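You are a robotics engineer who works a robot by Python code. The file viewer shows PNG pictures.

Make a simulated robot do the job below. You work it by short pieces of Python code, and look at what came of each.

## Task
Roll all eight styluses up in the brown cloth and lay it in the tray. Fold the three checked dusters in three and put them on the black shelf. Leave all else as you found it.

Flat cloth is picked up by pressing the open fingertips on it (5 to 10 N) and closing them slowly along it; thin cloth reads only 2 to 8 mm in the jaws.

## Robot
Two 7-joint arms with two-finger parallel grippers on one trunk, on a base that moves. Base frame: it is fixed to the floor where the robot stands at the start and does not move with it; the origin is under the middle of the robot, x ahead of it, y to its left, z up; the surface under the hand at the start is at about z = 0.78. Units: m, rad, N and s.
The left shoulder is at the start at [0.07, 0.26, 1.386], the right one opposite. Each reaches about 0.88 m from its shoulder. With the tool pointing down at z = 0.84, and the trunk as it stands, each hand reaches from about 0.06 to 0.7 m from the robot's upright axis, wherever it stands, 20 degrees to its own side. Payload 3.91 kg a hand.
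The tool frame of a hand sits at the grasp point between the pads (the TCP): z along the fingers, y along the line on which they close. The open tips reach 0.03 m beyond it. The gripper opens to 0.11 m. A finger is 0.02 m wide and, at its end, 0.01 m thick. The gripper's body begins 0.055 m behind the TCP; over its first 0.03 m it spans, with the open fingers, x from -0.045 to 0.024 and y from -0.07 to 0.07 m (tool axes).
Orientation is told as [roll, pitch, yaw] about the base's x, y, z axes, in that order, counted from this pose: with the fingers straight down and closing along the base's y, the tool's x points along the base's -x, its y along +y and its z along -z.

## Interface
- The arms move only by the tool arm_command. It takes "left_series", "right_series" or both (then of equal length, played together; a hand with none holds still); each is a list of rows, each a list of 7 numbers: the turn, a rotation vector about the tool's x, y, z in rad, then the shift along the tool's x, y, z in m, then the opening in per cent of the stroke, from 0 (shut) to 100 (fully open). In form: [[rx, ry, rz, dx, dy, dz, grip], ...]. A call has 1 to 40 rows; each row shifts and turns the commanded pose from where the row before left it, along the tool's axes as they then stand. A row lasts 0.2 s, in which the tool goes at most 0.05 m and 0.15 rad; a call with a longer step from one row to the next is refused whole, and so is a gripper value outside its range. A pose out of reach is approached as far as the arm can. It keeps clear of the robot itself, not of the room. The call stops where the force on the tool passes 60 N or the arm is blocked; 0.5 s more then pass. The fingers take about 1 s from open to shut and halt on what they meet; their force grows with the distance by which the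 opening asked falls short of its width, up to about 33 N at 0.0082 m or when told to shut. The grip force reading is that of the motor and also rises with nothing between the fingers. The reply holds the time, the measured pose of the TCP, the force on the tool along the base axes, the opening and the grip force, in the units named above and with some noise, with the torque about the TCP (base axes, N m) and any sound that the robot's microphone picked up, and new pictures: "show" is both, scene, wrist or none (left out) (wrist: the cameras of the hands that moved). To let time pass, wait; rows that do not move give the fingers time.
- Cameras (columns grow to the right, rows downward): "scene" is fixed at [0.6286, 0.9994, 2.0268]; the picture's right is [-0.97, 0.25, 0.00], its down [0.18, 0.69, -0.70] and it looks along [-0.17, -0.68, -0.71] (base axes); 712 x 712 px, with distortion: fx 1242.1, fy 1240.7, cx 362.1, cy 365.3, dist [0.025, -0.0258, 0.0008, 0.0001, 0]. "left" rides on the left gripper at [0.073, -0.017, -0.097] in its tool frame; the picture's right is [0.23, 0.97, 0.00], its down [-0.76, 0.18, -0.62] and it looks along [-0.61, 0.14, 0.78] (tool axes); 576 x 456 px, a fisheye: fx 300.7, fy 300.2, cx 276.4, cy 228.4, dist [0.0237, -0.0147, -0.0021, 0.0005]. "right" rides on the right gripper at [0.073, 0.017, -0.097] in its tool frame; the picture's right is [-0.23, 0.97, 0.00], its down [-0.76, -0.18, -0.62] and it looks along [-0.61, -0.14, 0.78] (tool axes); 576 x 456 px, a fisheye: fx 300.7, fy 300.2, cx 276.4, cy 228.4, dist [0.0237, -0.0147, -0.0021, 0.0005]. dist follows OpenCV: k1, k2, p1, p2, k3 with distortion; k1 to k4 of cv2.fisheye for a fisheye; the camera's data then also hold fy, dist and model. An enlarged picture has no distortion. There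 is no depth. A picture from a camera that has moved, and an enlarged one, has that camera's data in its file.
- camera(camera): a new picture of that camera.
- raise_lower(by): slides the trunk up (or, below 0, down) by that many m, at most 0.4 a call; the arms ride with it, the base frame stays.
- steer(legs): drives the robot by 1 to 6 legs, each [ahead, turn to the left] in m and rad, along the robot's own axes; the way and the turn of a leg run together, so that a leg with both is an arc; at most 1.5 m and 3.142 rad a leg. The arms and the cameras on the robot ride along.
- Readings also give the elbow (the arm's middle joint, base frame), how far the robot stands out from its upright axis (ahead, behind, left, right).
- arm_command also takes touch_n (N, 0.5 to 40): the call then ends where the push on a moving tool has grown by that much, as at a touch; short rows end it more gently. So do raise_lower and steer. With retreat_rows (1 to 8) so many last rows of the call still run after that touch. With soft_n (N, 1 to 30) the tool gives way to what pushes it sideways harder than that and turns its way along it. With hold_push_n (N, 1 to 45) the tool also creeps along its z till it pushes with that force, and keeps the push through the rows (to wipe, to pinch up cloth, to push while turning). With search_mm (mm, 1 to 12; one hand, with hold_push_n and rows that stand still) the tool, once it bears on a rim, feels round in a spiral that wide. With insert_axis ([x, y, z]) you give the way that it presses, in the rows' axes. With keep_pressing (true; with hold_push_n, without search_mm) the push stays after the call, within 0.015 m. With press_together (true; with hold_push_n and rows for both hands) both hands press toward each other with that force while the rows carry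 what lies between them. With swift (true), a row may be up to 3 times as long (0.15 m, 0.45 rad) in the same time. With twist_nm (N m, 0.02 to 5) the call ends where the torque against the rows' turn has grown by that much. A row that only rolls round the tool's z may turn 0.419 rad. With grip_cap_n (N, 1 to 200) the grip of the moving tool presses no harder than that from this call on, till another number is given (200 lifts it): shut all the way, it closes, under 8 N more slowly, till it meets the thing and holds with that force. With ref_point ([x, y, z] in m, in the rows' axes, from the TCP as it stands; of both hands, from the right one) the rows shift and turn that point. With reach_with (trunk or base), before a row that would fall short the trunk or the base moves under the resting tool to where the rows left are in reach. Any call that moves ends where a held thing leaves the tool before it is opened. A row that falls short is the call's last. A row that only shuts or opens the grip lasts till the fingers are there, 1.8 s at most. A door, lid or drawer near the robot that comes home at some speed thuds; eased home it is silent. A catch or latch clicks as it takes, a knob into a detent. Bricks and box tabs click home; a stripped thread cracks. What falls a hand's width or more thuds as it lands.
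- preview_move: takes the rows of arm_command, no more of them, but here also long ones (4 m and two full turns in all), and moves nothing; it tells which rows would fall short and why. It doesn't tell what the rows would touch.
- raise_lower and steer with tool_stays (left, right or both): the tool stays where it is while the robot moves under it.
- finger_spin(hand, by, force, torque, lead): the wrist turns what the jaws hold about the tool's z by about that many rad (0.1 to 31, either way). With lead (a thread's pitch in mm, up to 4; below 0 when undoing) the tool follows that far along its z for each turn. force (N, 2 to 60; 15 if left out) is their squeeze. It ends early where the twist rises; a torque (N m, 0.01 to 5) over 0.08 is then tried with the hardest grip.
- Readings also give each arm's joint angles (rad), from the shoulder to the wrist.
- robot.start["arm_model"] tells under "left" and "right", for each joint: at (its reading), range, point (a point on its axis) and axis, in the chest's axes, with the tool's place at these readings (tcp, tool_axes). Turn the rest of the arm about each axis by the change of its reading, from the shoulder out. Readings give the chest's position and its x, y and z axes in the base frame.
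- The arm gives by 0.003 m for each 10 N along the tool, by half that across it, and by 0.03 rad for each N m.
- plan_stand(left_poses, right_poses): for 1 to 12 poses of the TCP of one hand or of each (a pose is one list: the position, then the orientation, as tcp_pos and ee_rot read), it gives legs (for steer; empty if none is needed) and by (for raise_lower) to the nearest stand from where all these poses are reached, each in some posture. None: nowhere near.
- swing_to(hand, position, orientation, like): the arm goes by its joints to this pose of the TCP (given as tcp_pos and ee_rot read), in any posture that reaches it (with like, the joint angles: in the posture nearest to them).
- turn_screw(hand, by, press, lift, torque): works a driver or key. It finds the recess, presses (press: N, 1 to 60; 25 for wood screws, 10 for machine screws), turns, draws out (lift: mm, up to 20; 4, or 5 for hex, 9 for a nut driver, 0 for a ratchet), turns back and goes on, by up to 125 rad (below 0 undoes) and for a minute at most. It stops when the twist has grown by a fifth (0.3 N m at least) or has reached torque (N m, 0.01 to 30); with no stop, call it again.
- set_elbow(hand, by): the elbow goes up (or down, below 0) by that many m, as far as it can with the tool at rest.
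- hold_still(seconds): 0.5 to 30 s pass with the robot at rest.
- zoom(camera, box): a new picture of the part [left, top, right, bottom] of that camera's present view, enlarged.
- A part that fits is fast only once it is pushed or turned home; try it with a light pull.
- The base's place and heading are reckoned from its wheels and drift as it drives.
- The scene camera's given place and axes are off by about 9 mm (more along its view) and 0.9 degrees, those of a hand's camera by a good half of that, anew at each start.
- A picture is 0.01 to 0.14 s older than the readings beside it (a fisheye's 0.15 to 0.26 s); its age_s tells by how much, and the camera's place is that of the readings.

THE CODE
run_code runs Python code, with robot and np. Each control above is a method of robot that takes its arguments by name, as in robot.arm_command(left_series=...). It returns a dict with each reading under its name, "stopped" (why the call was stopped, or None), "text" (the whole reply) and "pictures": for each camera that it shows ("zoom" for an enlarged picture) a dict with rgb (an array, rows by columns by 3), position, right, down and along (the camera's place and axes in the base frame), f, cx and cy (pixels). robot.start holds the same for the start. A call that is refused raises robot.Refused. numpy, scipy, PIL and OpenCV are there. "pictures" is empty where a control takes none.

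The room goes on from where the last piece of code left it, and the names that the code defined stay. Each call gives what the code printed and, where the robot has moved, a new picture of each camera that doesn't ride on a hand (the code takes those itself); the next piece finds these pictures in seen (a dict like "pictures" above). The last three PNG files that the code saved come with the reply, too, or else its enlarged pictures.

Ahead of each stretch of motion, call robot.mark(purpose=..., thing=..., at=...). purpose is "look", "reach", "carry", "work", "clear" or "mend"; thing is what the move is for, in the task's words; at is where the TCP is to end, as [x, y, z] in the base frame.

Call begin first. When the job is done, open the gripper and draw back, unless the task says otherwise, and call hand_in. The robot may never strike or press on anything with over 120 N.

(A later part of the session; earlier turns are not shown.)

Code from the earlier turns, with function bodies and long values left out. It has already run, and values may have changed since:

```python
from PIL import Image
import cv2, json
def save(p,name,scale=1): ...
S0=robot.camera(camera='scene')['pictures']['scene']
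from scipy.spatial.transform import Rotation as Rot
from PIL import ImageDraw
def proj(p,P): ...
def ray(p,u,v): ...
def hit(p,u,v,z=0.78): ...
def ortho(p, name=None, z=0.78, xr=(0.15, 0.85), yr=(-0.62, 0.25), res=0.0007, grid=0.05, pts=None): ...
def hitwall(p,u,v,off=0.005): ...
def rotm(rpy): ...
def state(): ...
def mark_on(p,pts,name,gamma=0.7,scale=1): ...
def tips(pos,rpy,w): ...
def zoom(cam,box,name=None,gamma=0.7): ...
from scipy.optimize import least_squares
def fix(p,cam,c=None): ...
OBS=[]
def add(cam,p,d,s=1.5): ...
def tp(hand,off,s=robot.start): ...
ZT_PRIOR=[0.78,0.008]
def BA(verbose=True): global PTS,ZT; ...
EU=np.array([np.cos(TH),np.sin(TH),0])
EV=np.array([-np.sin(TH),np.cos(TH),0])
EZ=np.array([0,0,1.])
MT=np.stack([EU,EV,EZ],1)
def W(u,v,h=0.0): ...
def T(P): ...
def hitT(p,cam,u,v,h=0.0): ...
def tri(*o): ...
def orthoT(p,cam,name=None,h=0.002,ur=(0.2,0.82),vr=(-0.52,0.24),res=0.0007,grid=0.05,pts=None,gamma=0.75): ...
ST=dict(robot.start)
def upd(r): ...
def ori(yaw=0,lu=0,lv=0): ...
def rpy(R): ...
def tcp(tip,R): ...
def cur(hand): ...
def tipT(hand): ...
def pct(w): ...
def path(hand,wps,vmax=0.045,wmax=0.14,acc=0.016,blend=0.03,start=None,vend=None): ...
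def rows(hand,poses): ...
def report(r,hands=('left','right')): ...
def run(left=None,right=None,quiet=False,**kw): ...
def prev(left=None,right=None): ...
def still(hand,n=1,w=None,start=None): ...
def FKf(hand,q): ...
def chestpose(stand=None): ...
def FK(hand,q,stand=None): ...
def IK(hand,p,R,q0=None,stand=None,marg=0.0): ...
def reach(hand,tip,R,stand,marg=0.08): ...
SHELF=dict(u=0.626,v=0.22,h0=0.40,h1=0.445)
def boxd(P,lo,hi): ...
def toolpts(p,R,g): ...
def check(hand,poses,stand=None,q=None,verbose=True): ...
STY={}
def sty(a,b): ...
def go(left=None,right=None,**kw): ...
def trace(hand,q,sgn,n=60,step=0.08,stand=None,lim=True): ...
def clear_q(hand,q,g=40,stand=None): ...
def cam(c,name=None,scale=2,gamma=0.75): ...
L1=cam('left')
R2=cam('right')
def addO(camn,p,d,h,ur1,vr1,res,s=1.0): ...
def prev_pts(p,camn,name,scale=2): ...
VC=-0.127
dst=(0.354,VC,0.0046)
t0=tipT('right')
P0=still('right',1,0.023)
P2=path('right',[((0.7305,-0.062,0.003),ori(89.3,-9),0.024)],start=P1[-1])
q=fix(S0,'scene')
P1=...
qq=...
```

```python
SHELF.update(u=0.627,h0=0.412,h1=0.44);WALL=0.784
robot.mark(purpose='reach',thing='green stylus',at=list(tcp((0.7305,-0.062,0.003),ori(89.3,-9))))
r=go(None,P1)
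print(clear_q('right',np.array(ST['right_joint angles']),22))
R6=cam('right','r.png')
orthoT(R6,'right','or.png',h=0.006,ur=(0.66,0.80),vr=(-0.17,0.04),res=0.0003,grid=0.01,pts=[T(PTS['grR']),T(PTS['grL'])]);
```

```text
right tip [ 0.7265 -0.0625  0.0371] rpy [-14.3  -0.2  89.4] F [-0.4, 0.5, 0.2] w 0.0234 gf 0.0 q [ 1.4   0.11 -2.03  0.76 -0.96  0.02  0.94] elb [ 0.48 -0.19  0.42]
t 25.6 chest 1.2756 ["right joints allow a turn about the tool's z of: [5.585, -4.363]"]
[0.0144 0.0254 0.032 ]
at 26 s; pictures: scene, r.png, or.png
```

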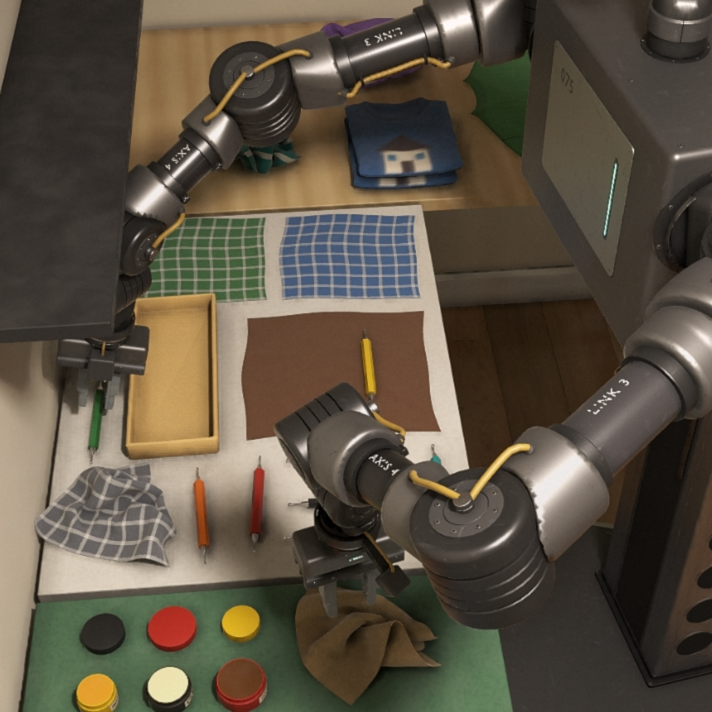

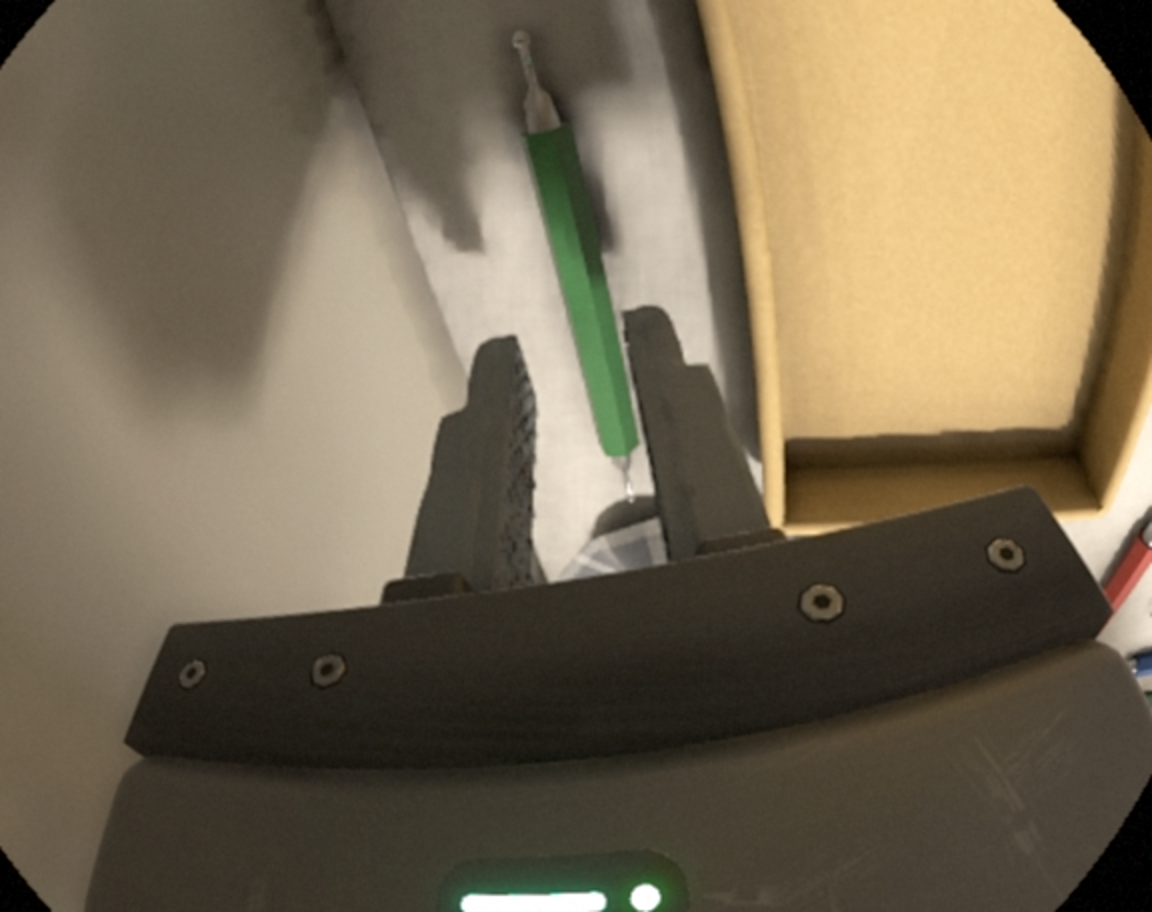

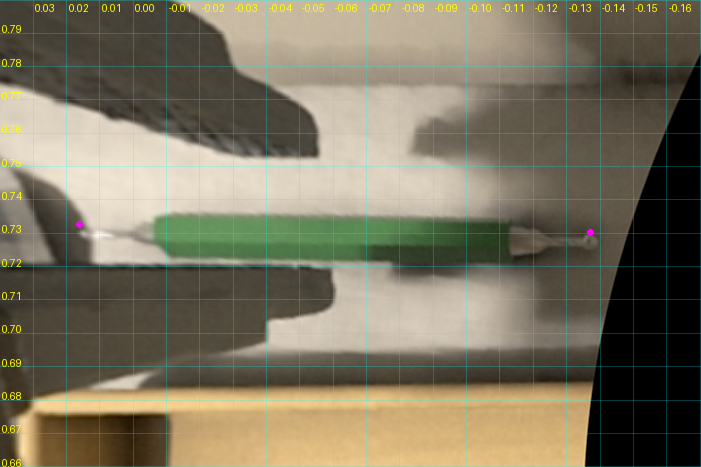

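```python
gc=(0.729,-0.061,0.0026)
P1=path('right',[(gc,ori(89.3,-8),0.021)],vmax=0.008);check('right',P1)
r=go(None,P1,touch_n=4)
if abs(tipT('right')[2]-0.0026)<0.0015:
    r=go(None,still('right',1,0.0))
R7=cam('right','r.png')
```

```text
right 5 {'shelf': 0.0191, 'wall': 0.0121, 'table': 0.0, 'ik': 0.0002} q end [ 1.29 -0.12 -2.57  0.29 -0.76  0.63  1.09]
right tip [ 0.7282 -0.0616  0.0032] rpy [-7.9 -0.3 89.3] F [0.2, 0.1, 0.2] w 0.0203 gf 0.0 q [ 1.29 -0.12 -2.54  0.27 -0.79  0.62  1.05] elb [ 0.45 -0.12  0.37]
t 27.5 chest 1.2753 ["right joints allow a turn about the tool's z of: [1.92, -4.014]"]
right tip [ 0.7288 -0.0612  0.003 ] rpy [-7.9 -0.3 89.3] F [-0.2, 0.2, 1.2] w 0.0133 gf 14.6 q [ 1.29 -0.12 -2.56  0.26 -0.77  0.63  1.07] elb [ 0.45 -0.12  0.37]
t 28.5 chest 1.2753 ["right joints allow a turn about the tool's z of: [1.92, -4.014]"]
at 29 s; pictures: scene, r.png
```

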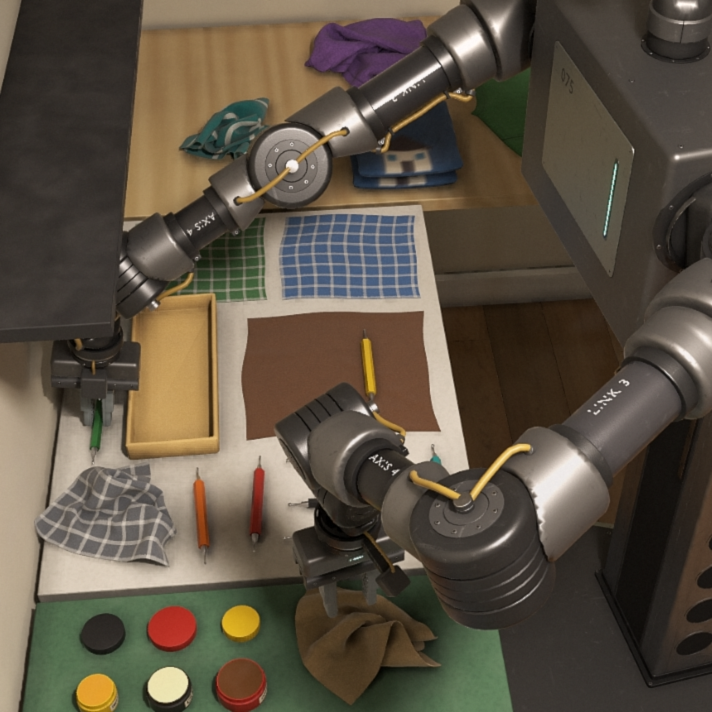

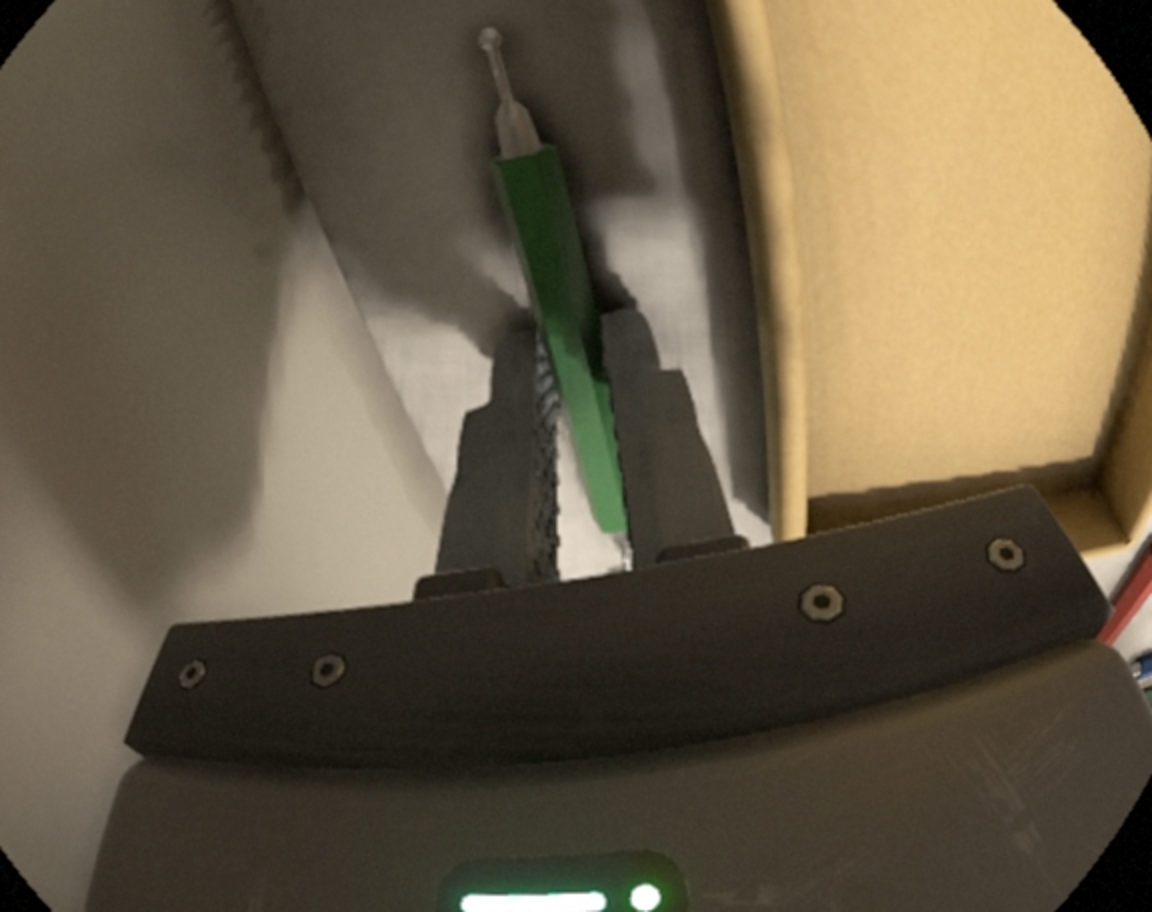

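```python
t0=tipT('right');dst=(0.398,VC,0.0045)
P1=path('right',[((0.727,t0[1],0.044),ori(89.3,-16),None,0.012),((0.66,-0.07,0.047),ori(89.5,-20),None),((0.54,-0.10,0.048),ori(90,-14),None),((dst[0]+0.005,dst[1],0.04),ori(90,-3),None),(dst,ori(90,-3),None)],blend=0.025)
check('right',P1)
robot.mark(purpose='carry',thing='green stylus',at=list(tcp(dst,ori(90))))
r=go(None,P1)
t0=tipT('right')
if not r['stopped'] and ST['right_grip_width']>0.01:
    P0=still('right',1,0.023)
    P1=P0+path('right',[((t0[0],t0[1],0.06),None,None),((0.43,-0.23,0.11),ori(90),0.03)],start=P0[-1])
    robot.mark(purpose='clear',thing='green stylus',at=list(tcp((0.43,-0.23,0.11),ori(90))))
    r=go(None,P1)
R8=cam('right','r.png')
orthoT(R8,'right','or.png',h=0.008,ur=(0.24,0.56),vr=(-0.28,0.04),res=0.0005,grid=0.02);
```

```text
right 13 {'shelf': 0.0214, 'wall': 0.015, 'table': 0.0041, 'ik': 0.0001} q end [ 1.12  0.52 -1.73  2.05 -1.41 -0.58  1.69]
right tip [ 0.3982 -0.1263  0.0049] rpy [-3.2  0.3 89.8] F [0.1, -0.2, -0.1] w 0.013 gf 15.2 q [ 1.32  0.45 -2.05  2.06 -1.16 -0.52  1.75] elb [ 0.47 -0.32  0.39]
t 31.5 chest 1.2746 ["right joints allow a turn about the tool's z of: [1.222, -4.712]"]
right tip [ 0.4303 -0.2302  0.1093] rpy [ 0.  -0.3 90.3] F [0.0, -0.1, 0.0] w 0.0281 gf 0.0 q [ 1.58  0.83 -1.99  2.24 -1.23 -0.24  1.54] elb [ 0.43 -0.45  0.49]
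t 33.9 chest 1.2753 ["right joints allow a turn about the tool's z of: [1.396, -4.538]"]
at 34 s; pictures: scene, r.png, or.png
```

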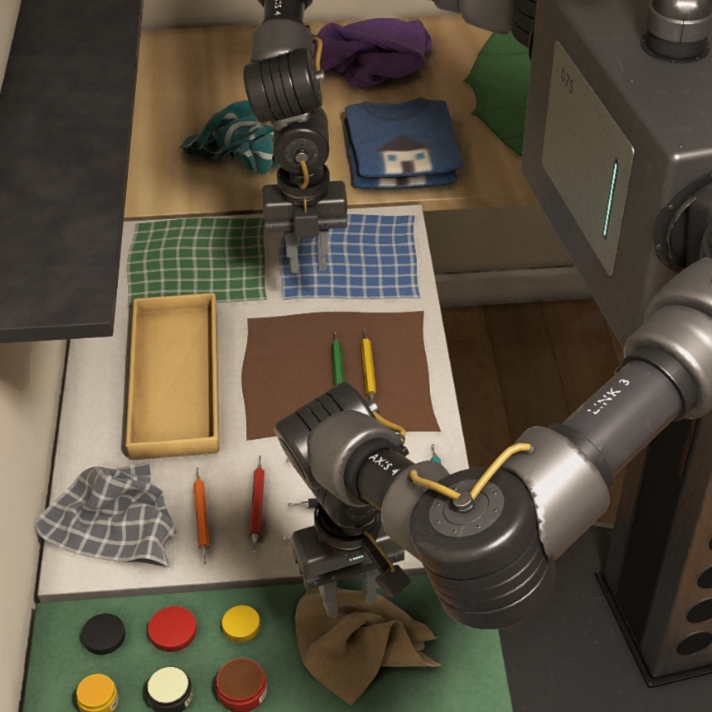

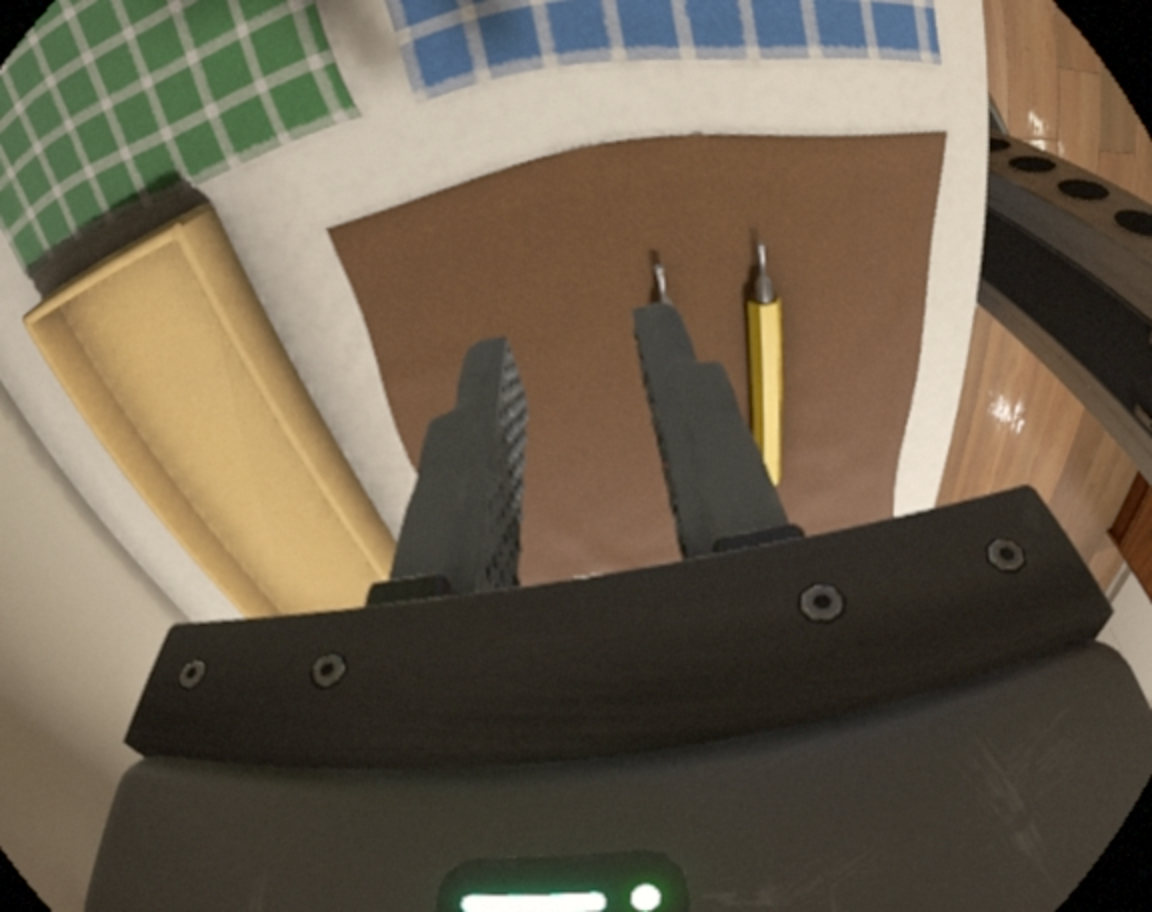

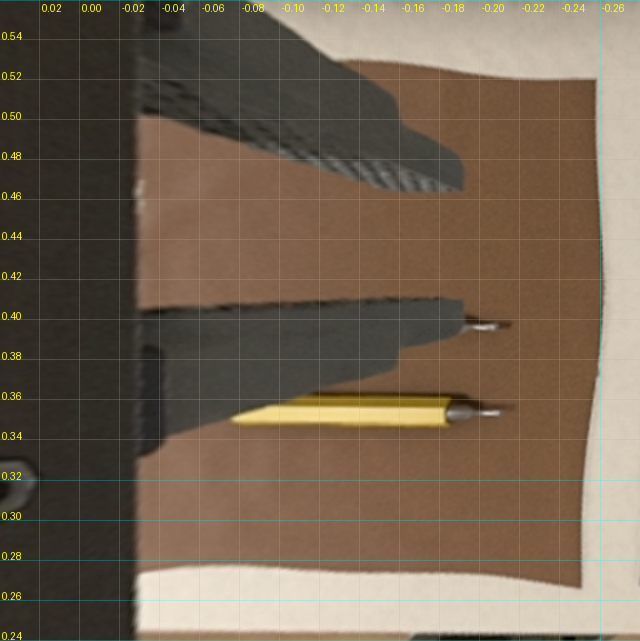

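```python
R9=cam('right');print(R8['position'],R9['position'],R8['age_s'],R9['age_s'])
orthoT(R9,'right','or.png',h=0.0015,ur=(0.22,0.60),vr=(-0.32,0.04),res=0.0005,grid=0.02,pts=[T(v) for v in PTS.values()]);
L3=cam('left');prev_pts(L3,'left','l.png')
```

```text
[ 0.3546 -0.3724  1.0161] [ 0.3546 -0.3724  1.0161] 0.232 0.232
at 34 s; pictures: or.png, l.png
```

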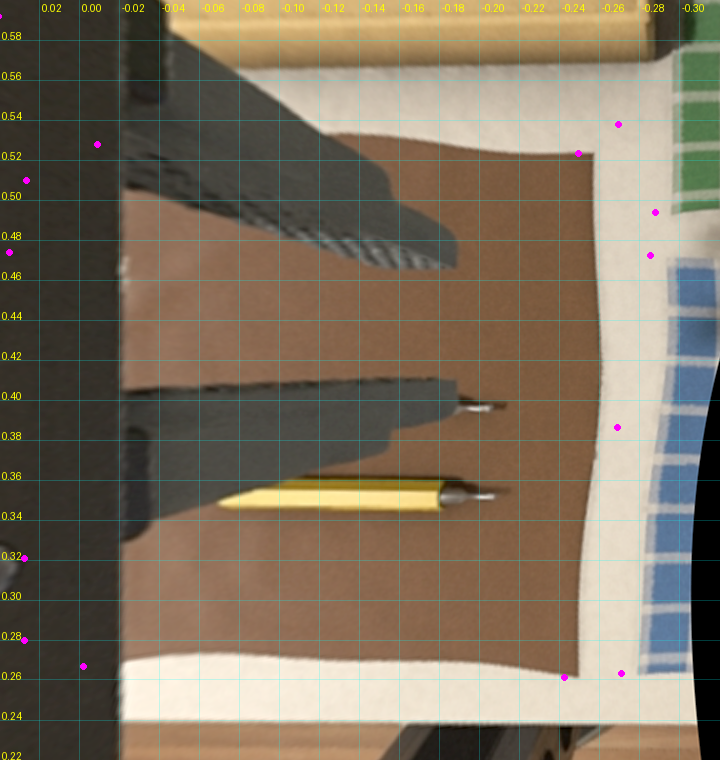

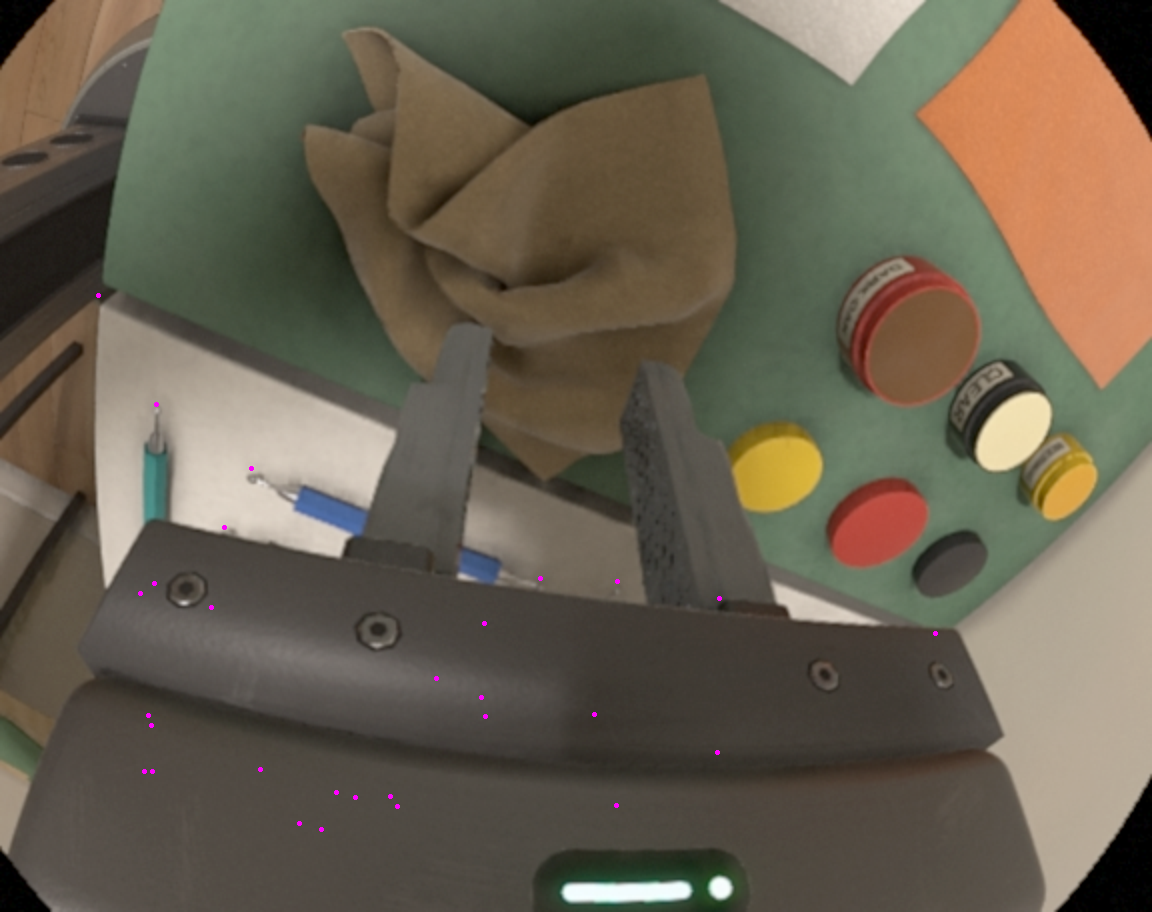

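```python
import time
time.sleep(0.5)
r=robot.camera(camera='right');print(r['text'],r['taken'])
R10=r['pictures']['right'];print(R10['position'],np.abs(R10['rgb'].astype(int)-R9['rgb']).mean())
orthoT(R10,'right','or.png',h=0.0015,ur=(0.22,0.60),vr=(-0.32,0.04),res=0.0005,grid=0.02,pts=[T(v) for v in PTS.values()]);
```

```text
taken 
[ 0.3546 -0.3724  1.0161] 1.1801545240415854
at 34 s; pictures: or.png
```

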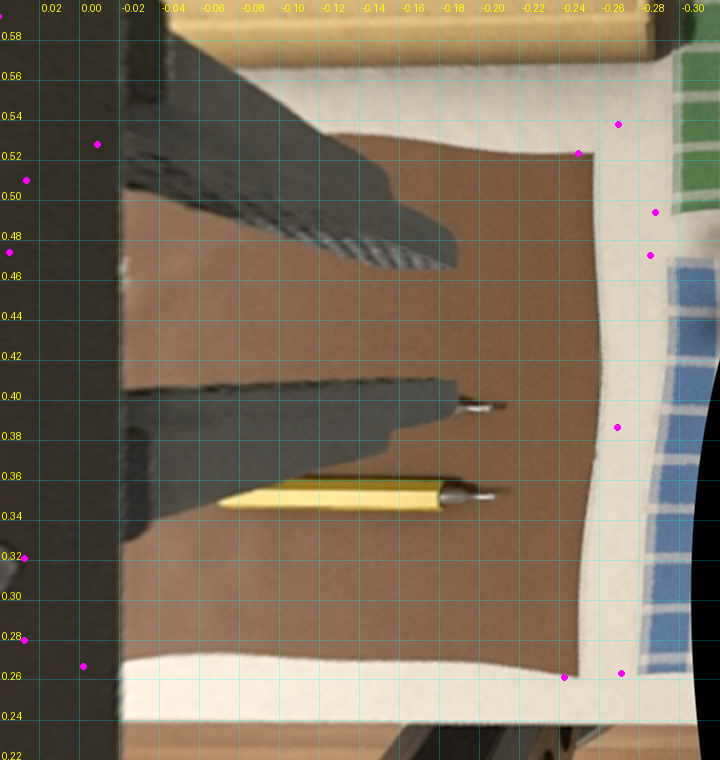

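```python
LZ3=zoom('left',[30,130,200,300],'z1.png');LZ4=zoom('left',[200,180,370,350],'z2.png')
mark_on(fix(LZ3,'left'),list(PTS.values()),'z1.png');mark_on(fix(LZ4,'left'),list(PTS.values()),'z2.png')
```

```text
at 34 s; pictures: z1.png, z2.png
```

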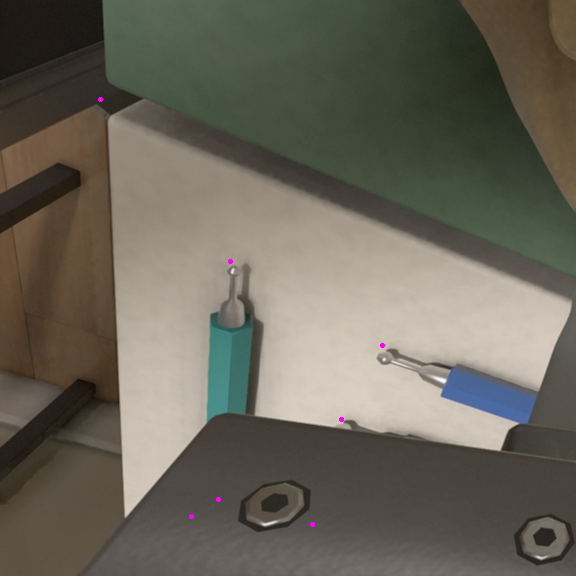

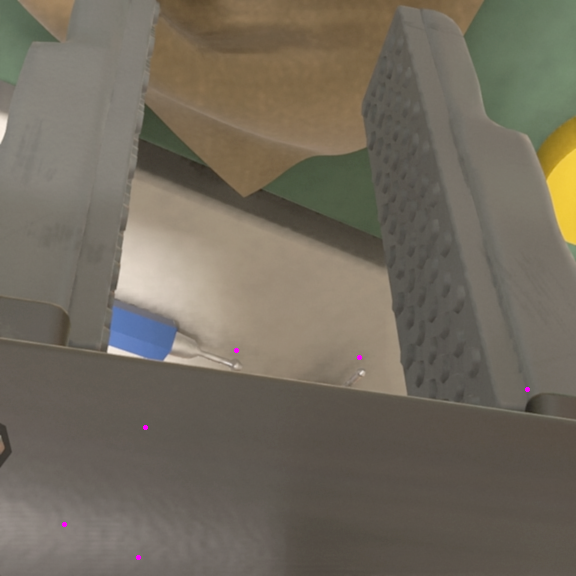

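```python
def samepos(o,p): return np.allclose(o[1]['position'],p['position'],atol=1e-6)
OBS=[o for o in OBS if not(o[0]=='left' and samepos(o,L1)) and not(o[0]=='right' and samepos(o,R2))]
add('left',LZ3,dict(tealL=(233,270),bluN=(384,358),tabNL=(109,115)),2);add('left',LZ4,dict(bluF=(237,366),redL=(362,373)),2.5)
BA();ZT=0.780
for k,v in PTS.items(): print(k,T(v))
print(clear_q('left',np.array(ST['left_joint angles']),30,(0,0,-10,1.275)),clear_q('right',np.array(ST['right_joint angles']),30,(0,0,-10,1.275)))
P,R,_=FK('left',np.array(ST['left_joint angles']),(0,0,-10,1.275));print(T(P))
```

```text
{'scene': array([-0.0011, -0.0071,  0.0084,  0.0007,  0.0005, -0.0053]), 'left': array([ 0.0043, -0.0011,  0.0052, -0.0012, -0.0001,  0.0002]), 'right': array([-0.008 , -0.0054,  0.0086, -0.0036,  0.0017,  0.0052])} zt 0.7798729938412072 0.00048171109990702624 cost 14.542202765515393 187
bdFL [ 0.4726 -0.2856  0.0015]
bdFR [ 0.4598 -0.4823  0.0014]
bdNL [ 0.2649 -0.2711  0.0014]
bdNR [ 0.2529 -0.468   0.0014]
blkF [0.4752 0.1084 0.0062]
blkN [0.3236 0.11   0.0059]
bluF [0.4837 0.1603 0.0058]
bluN [0.3317 0.1601 0.0059]
brFL [ 0.5278 -0.0104  0.0014]
brFR [ 0.5236 -0.2495  0.0014]
brNL [ 0.2692 -0.0042  0.0014]
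brNR [ 0.2632 -0.2431  0.0014]
gdNL [ 0.494  -0.288   0.0012]
gdNR [ 0.4919 -0.4843  0.0014]
grL [0.7312 0.0146 0.0059]
grR [ 0.7292 -0.1378  0.0056]
orL [0.5807 0.1888 0.0056]
orR [0.5916 0.0391 0.0058]
purF [0.4739 0.0333 0.0057]
purN [0.3225 0.0256 0.0059]
redL [0.5211 0.1762 0.0057]
redR [0.51   0.0249 0.0065]
tabFL [ 0.7794  0.2149 -0.0001]
tabNL [ 0.2395  0.2141 -0.0001]
tabNR [ 0.2388 -0.4964 -0.0001]
tealL [0.279  0.1764 0.0059]
yelF [ 0.5383 -0.2697  0.0057]
yelN [ 0.3866 -0.2677  0.0059]
[0.0665 0.216  0.0734] [0.2244 0.3813 0.1092]
[[0.1013 0.173  0.4951]
 [0.1139 0.2443 0.495 ]
 [0.2161 0.2916 0.4809]
 [0.4659 0.3747 0.4378]
 [0.508  0.1549 0.369 ]
 [0.491  0.1526 0.2934]
 [0.4911 0.1523 0.2384]
 [0.491  0.1519 0.1034]]
at 34 s; pictures: none, as the robot has not moved
```

```python
robot.mark(purpose='reach',thing='red stylus',at=list(tcp((0.5156,0.1005,0.0025),ori(-94))))
r=upd(robot.steer(legs=[[0.0,-0.349]]));report(r);print(ST['robot x, y, heading'],ST['chest position'],ST['chest axes'])
L4=cam('left','l.png');R11=cam('right','r.png')
prev_pts(L4,'left','l.png');prev_pts(R11,'right','r.png')
```

```text
left tip [0.4943 0.1419 0.0739] rpy [  0.1  -0.3 -95.1] F [0.0, 0.0, -0.2] w 0.0351 gf 0.1 q [ 1.42  0.6  -1.82  1.9  -1.29 -0.22  1.38] elb [0.47 0.37 0.44]
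right tip [ 0.3192 -0.3689  0.1096] rpy [ 0.   0.  68.7] F [0.1, 0.0, 0.3] w 0.0281 gf 0.0 q [ 1.58  0.82 -1.99  2.24 -1.24 -0.24  1.56] elb [ 0.24 -0.58  0.49]
t 36.0 chest 1.2753 []
[-0.0006, -0.0001, -0.364] [0.0005, 0.0005, 1.2753] [[0.9331, -0.3596, -0.0002], [0.3596, 0.9331, -0.0006], [0.0004, 0.0004, 1.0]]
at 36 s; pictures: scene, l.png, r.png
```

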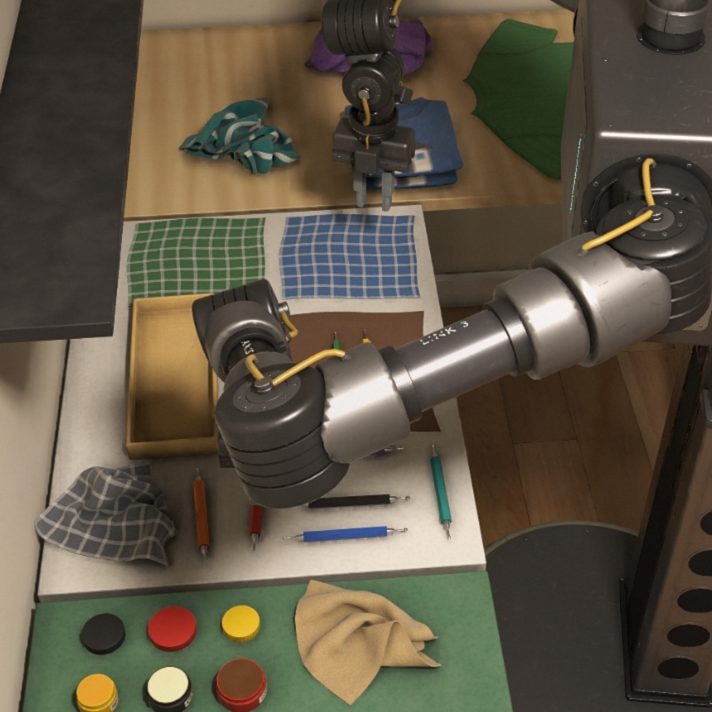

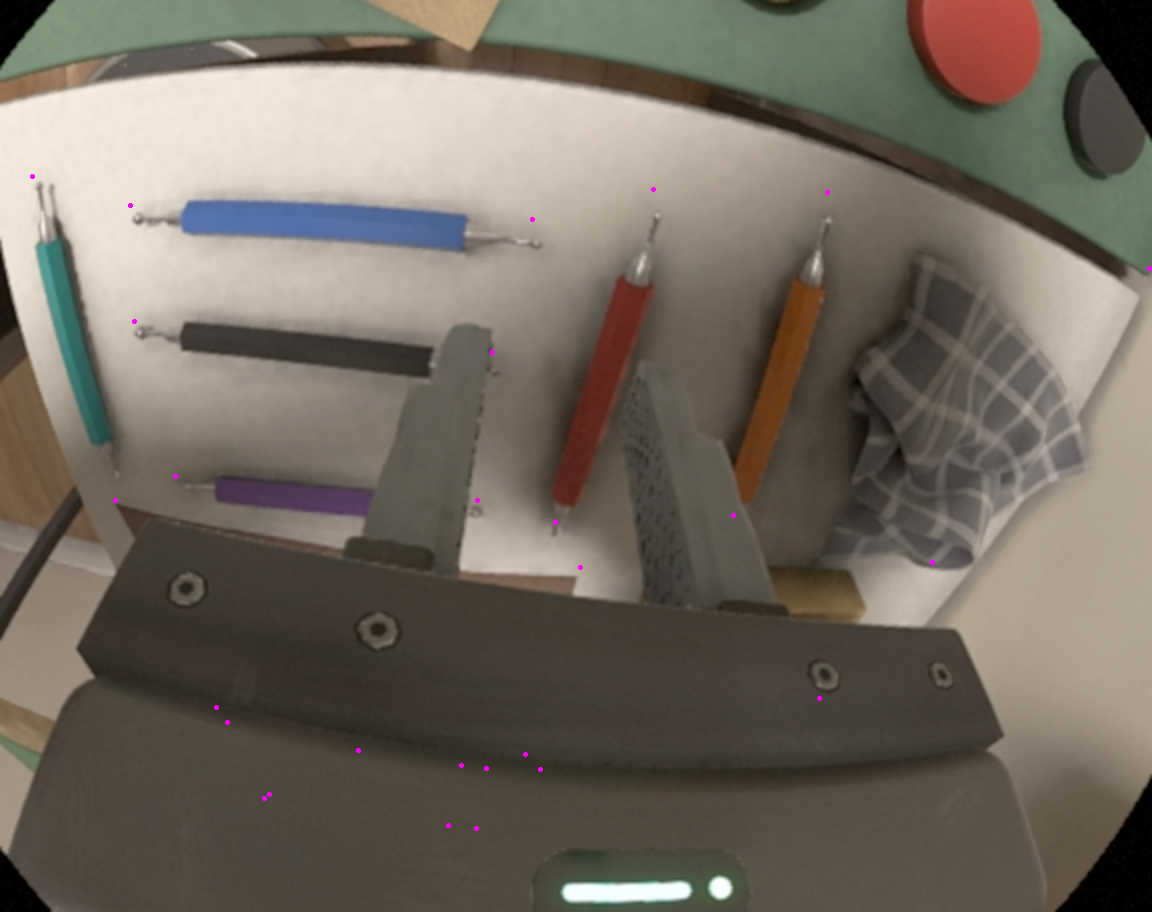

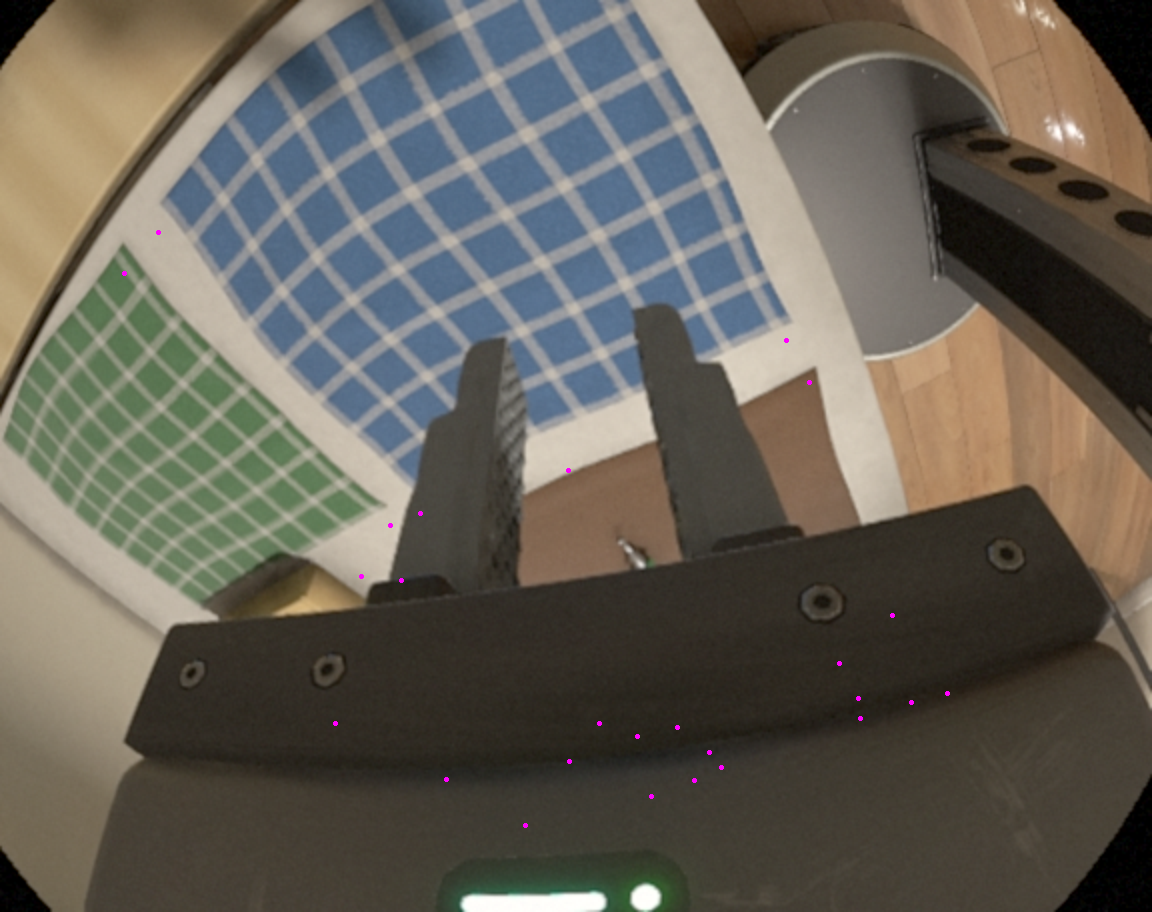

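```python
PT={k:T(v) for k,v in PTS.items()}
EU0,EV0,MT0=EU.copy(),EV.copy(),MT.copy();O=np.zeros(3);ODO=np.zeros(3)
def setodo(x):
    global ODO,EU,EV,MT,O,RODO
    ODO=np.array(x,float);RODO=Rot.from_euler('z',ODO[2]).as_matrix();O=np.array([ODO[0],ODO[1],0]);EU=RODO@EU0;EV=RODO@EV0;MT=RODO@MT0
def W(u,v,h=0.0): return O+EU*u+EV*v+EZ*(ZT+h)
def T(P): q=(np.asarray(P)-O)@MT;q=q.copy();q[...,2]-=ZT;return q
_fix0=fix
def fix(p,cam,c=None):
    q=_fix0(p,cam,c)
    if cam=='scene':
        q['position']=O+RODO@q['position']
        for k in('right','down','along'): q[k]=RODO@q[k]
    return q
def orthoT(p,cam,name=None,h=0.002,ur=(0.2,0.82),vr=(-0.52,0.24),res=0.0007,grid=0.05,pts=None,gamma=0.75):
    q=fix(p,cam);us=np.arange(ur[1],ur[0],-res);vs=np.arange(vr[1],vr[0],-res);V,U=np.meshgrid(vs,us)
    uv=proj(q,O+U[...,None]*EU+V[...,None]*EV+EZ*(ZT+h)).astype(np.float32)
    im=cv2.remap(np.ascontiguousarray(p['rgb']),uv[...,0],uv[...,1],cv2.INTER_CUBIC)
    if name:
        I=Image.fromarray((255*(im/255.)**gamma).astype(np.uint8));D=ImageDraw.Draw(I,'RGBA')
        if grid:
            for x in np.arange(np.ceil(ur[0]/grid)*grid,ur[1],grid):
                r=(ur[1]-x)/res; D.line([(0,r),(I.width,r)],fill=(0,255,255,60)); D.text((2,r-10),'%.2f'%x,fill=(255,255,0,255))
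            for y in np.arange(np.ceil(vr[0]/grid)*grid,vr[1],grid):
                c=(vr[1]-y)/res; D.line([(c,0),(c,I.height)],fill=(0,255,255,60)); D.text((c+2,2),'%.2f'%y,fill=(255,255,0,255))
        if pts is not None:
            for q_ in pts:
                c=(vr[1]-q_[1])/res;r=(ur[1]-q_[0])/res; D.ellipse([c-3,r-3,c+3,r+3],fill=(255,0,255,255))
        I.save(name)
    return im
def prev_pts(p,camn,name,scale=2): mark_on(fix(p,camn),[W(*v) for v in PT.values()],name,scale=scale)
def fitodo(obs):
    def f(x):
        setodo(x);return np.concatenate([hitT(p,c,u,v,PT[k][2])[:2]-PT[k][:2] for c,p,d in obs for k,(u,v) in d.items()])
    s=least_squares(f,ODO.copy(),loss='soft_l1',f_scale=0.002);print('odo',s.x,'res mm',np.round(f(s.x)*1000,1))
setodo([0,0,0])
h2=lambda d:{k:(u/2-0.25,v/2-0.25) for k,(u,v) in d.items()}
fitodo([('left',L4,h2(dict(tealL=(39,186),bluN=(137,219),bluF=(537,244),blkN=(140,333),redL=(657,216),orL=(828,220),redR=(554,533),purN=(178,486),brFL=(577,578),brNL=(118,508),tabFL=(1138,294)))),
        ('right',R11,h2(dict(bdFR=(161,202),gdNR=(122,243),gdNL=(386,506),bdNL=(791,321),brNR=(816,368))))])
print(hitT(L4,'left',117/2,474/2,0.006),PT['tealL'])
Z=zoom('scene',[315,130,435,250]);mark_on(fix(Z,'scene'),tips(ST['right_tcp_pos'],ST['right_ee_rot'],ST['right_grip_width']),'z1.png')
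```

```text
odo [-0.0007  0.0013 -0.0212] res mm [ 0.6  0.5  0.1  0.5  0.1  0.6  0.1  0.5  0.2  1.2  0.5  1.6  0.7  3.   0.2 -0.6  0.8  2.   0.7 -1.  -4.1 -0.2 -1.2 -0.  -0.9 -1.2 -2.  -3.3  0.8 -3.7  0.5
 -1.7]
[0.2842 0.026  0.006 ] [0.279  0.1764 0.0059]
at 36 s; pictures: z1.png
```

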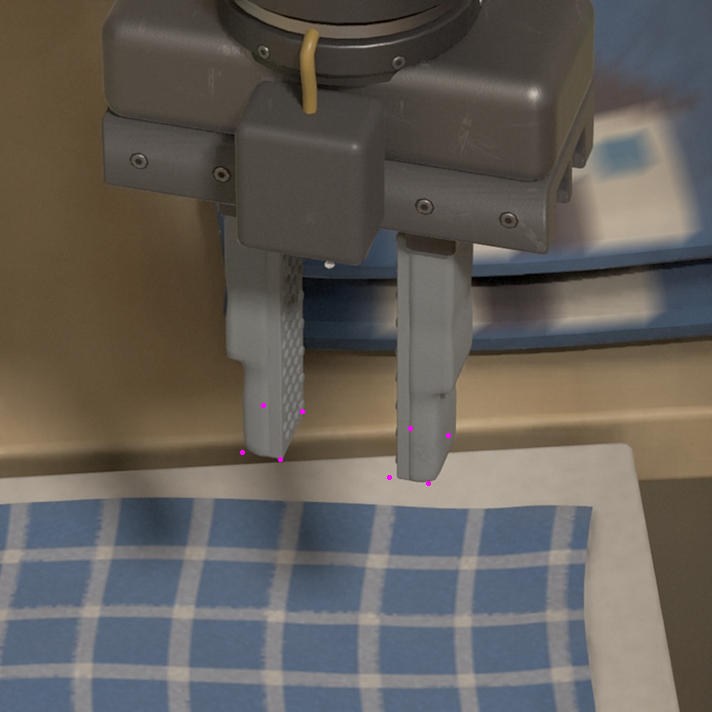

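```python
def sty2(a,b):
    a=np.array(a);b=np.array(b);d=b-a;return dict(c=(a+b)/2,ang=np.degrees(np.arctan2(d[1],d[0])))
PT['tealR']=np.array([0.2833,0.0255,0.006])
for k,a,b in (('blue','bluN','bluF'),('black','blkN','blkF'),('purple','purN','purF'),('red','redR','redL'),('orange','orR','orL'),('teal','tealR','tealL')):
    STY[k]=sty2(PT[a],PT[b]);print(k,STY[k])
def pick(name,pre=None,via=(),hgt=0.0026,w=0.028):
    s=STY[name];R=ori(s['ang']-180);c=s['c'];pre=pre or []
    P=pre+path('left',list(via)+[((c[0],c[1],0.04),R,w),((c[0],c[1],hgt),R,w)],start=pre[-1] if pre else None,blend=0.022,vend=0.6)
    P+=still('left',1,w,P[-1])+still('left',1,0.0,P[-1])
    check('left',P)
    robot.mark(purpose='reach',thing=name+' stylus',at=[float(x) for x in tcp((c[0],c[1],hgt),R)])
    return go(P,grip_cap_n=15)
def carry(name,u,h,yaw=-90,hi=0.055):
    t0=tipT('left');R=ori(yaw);R0=cur('left')[1]
    P=path('left',[((t0[0],t0[1],hi-0.008),R0,None),((u,VC,max(hi,h+0.025)),R,None),((u,VC,h),R,None)],blend=0.025,vend=0.6)
    P+=[P[-1]]
    check('left',P)
    robot.mark(purpose='carry',thing=name+' stylus',at=[float(x) for x in tcp((u,VC,h),R)])
    return go(P)
r=pick('red')
L5=cam('left','l0.png')
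if 0.010<ST['left_grip_width']<0.015:
    r=carry('red',0.3685,0.017)
    L6=cam('left','l.png');orthoT(L6,'left','ol.png',h=0.008,ur=(0.30,0.46),vr=(-0.22,-0.02),res=0.0003,grid=0.01);
```

```text
blue {'c': array([0.4077, 0.1602, 0.0059]), 'ang': np.float64(0.0790026284243449)}
black {'c': array([0.3994, 0.1092, 0.006 ]), 'ang': np.float64(-0.6104212082397017)}
purple {'c': array([0.3982, 0.0294, 0.0058]), 'ang': np.float64(2.9124493312373945)}
red {'c': array([0.5156, 0.1006, 0.0061]), 'ang': np.float64(85.81618385071967)}
orange {'c': array([0.5861, 0.1139, 0.0057]), 'ang': np.float64(94.18500482109894)}
teal {'c': array([0.2812, 0.1009, 0.006 ]), 'ang': np.float64(91.62592822196903)}
left 8 {'shelf': 0.0621, 'wall': 0.1899, 'table': 0.0026, 'ik': 0.0001} q end [ 1.3   0.42 -1.85  1.59 -1.18 -0.25  1.25]
left tip [0.5155 0.0998 0.0026] rpy [ -0.2  -0.2 -95.2] F [0.0, -0.1, -0.1] w 0.0133 gf 13.6 q [ 1.31  0.42 -1.88  1.59 -1.16 -0.24  1.26] elb [0.47 0.31 0.4 ]
t 38.9 chest 1.2743 ["left joints allow a turn about the tool's z of: [4.538, -1.745]"]
left 12 {'shelf': 0.0645, 'wall': 0.1905, 'table': 0.0122, 'ik': 0.0001} q end [ 1.26 -0.18 -1.85  1.49 -1.33 -0.29  1.85]
left tip [ 0.3672 -0.1263  0.0153] rpy [  0.    0.2 -91.6] F [0.0, -0.1, -0.2] w 0.0133 gf 14.2 q [ 1.34 -0.22 -1.98  1.52 -1.2  -0.2   1.91] elb [0.44 0.08 0.4 ]
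t 41.6 chest 1.2744 ["left joints allow a turn about the tool's z of: [5.061, -1.222]"]
at 42 s; pictures: scene, l0.png, l.png, ol.png
```

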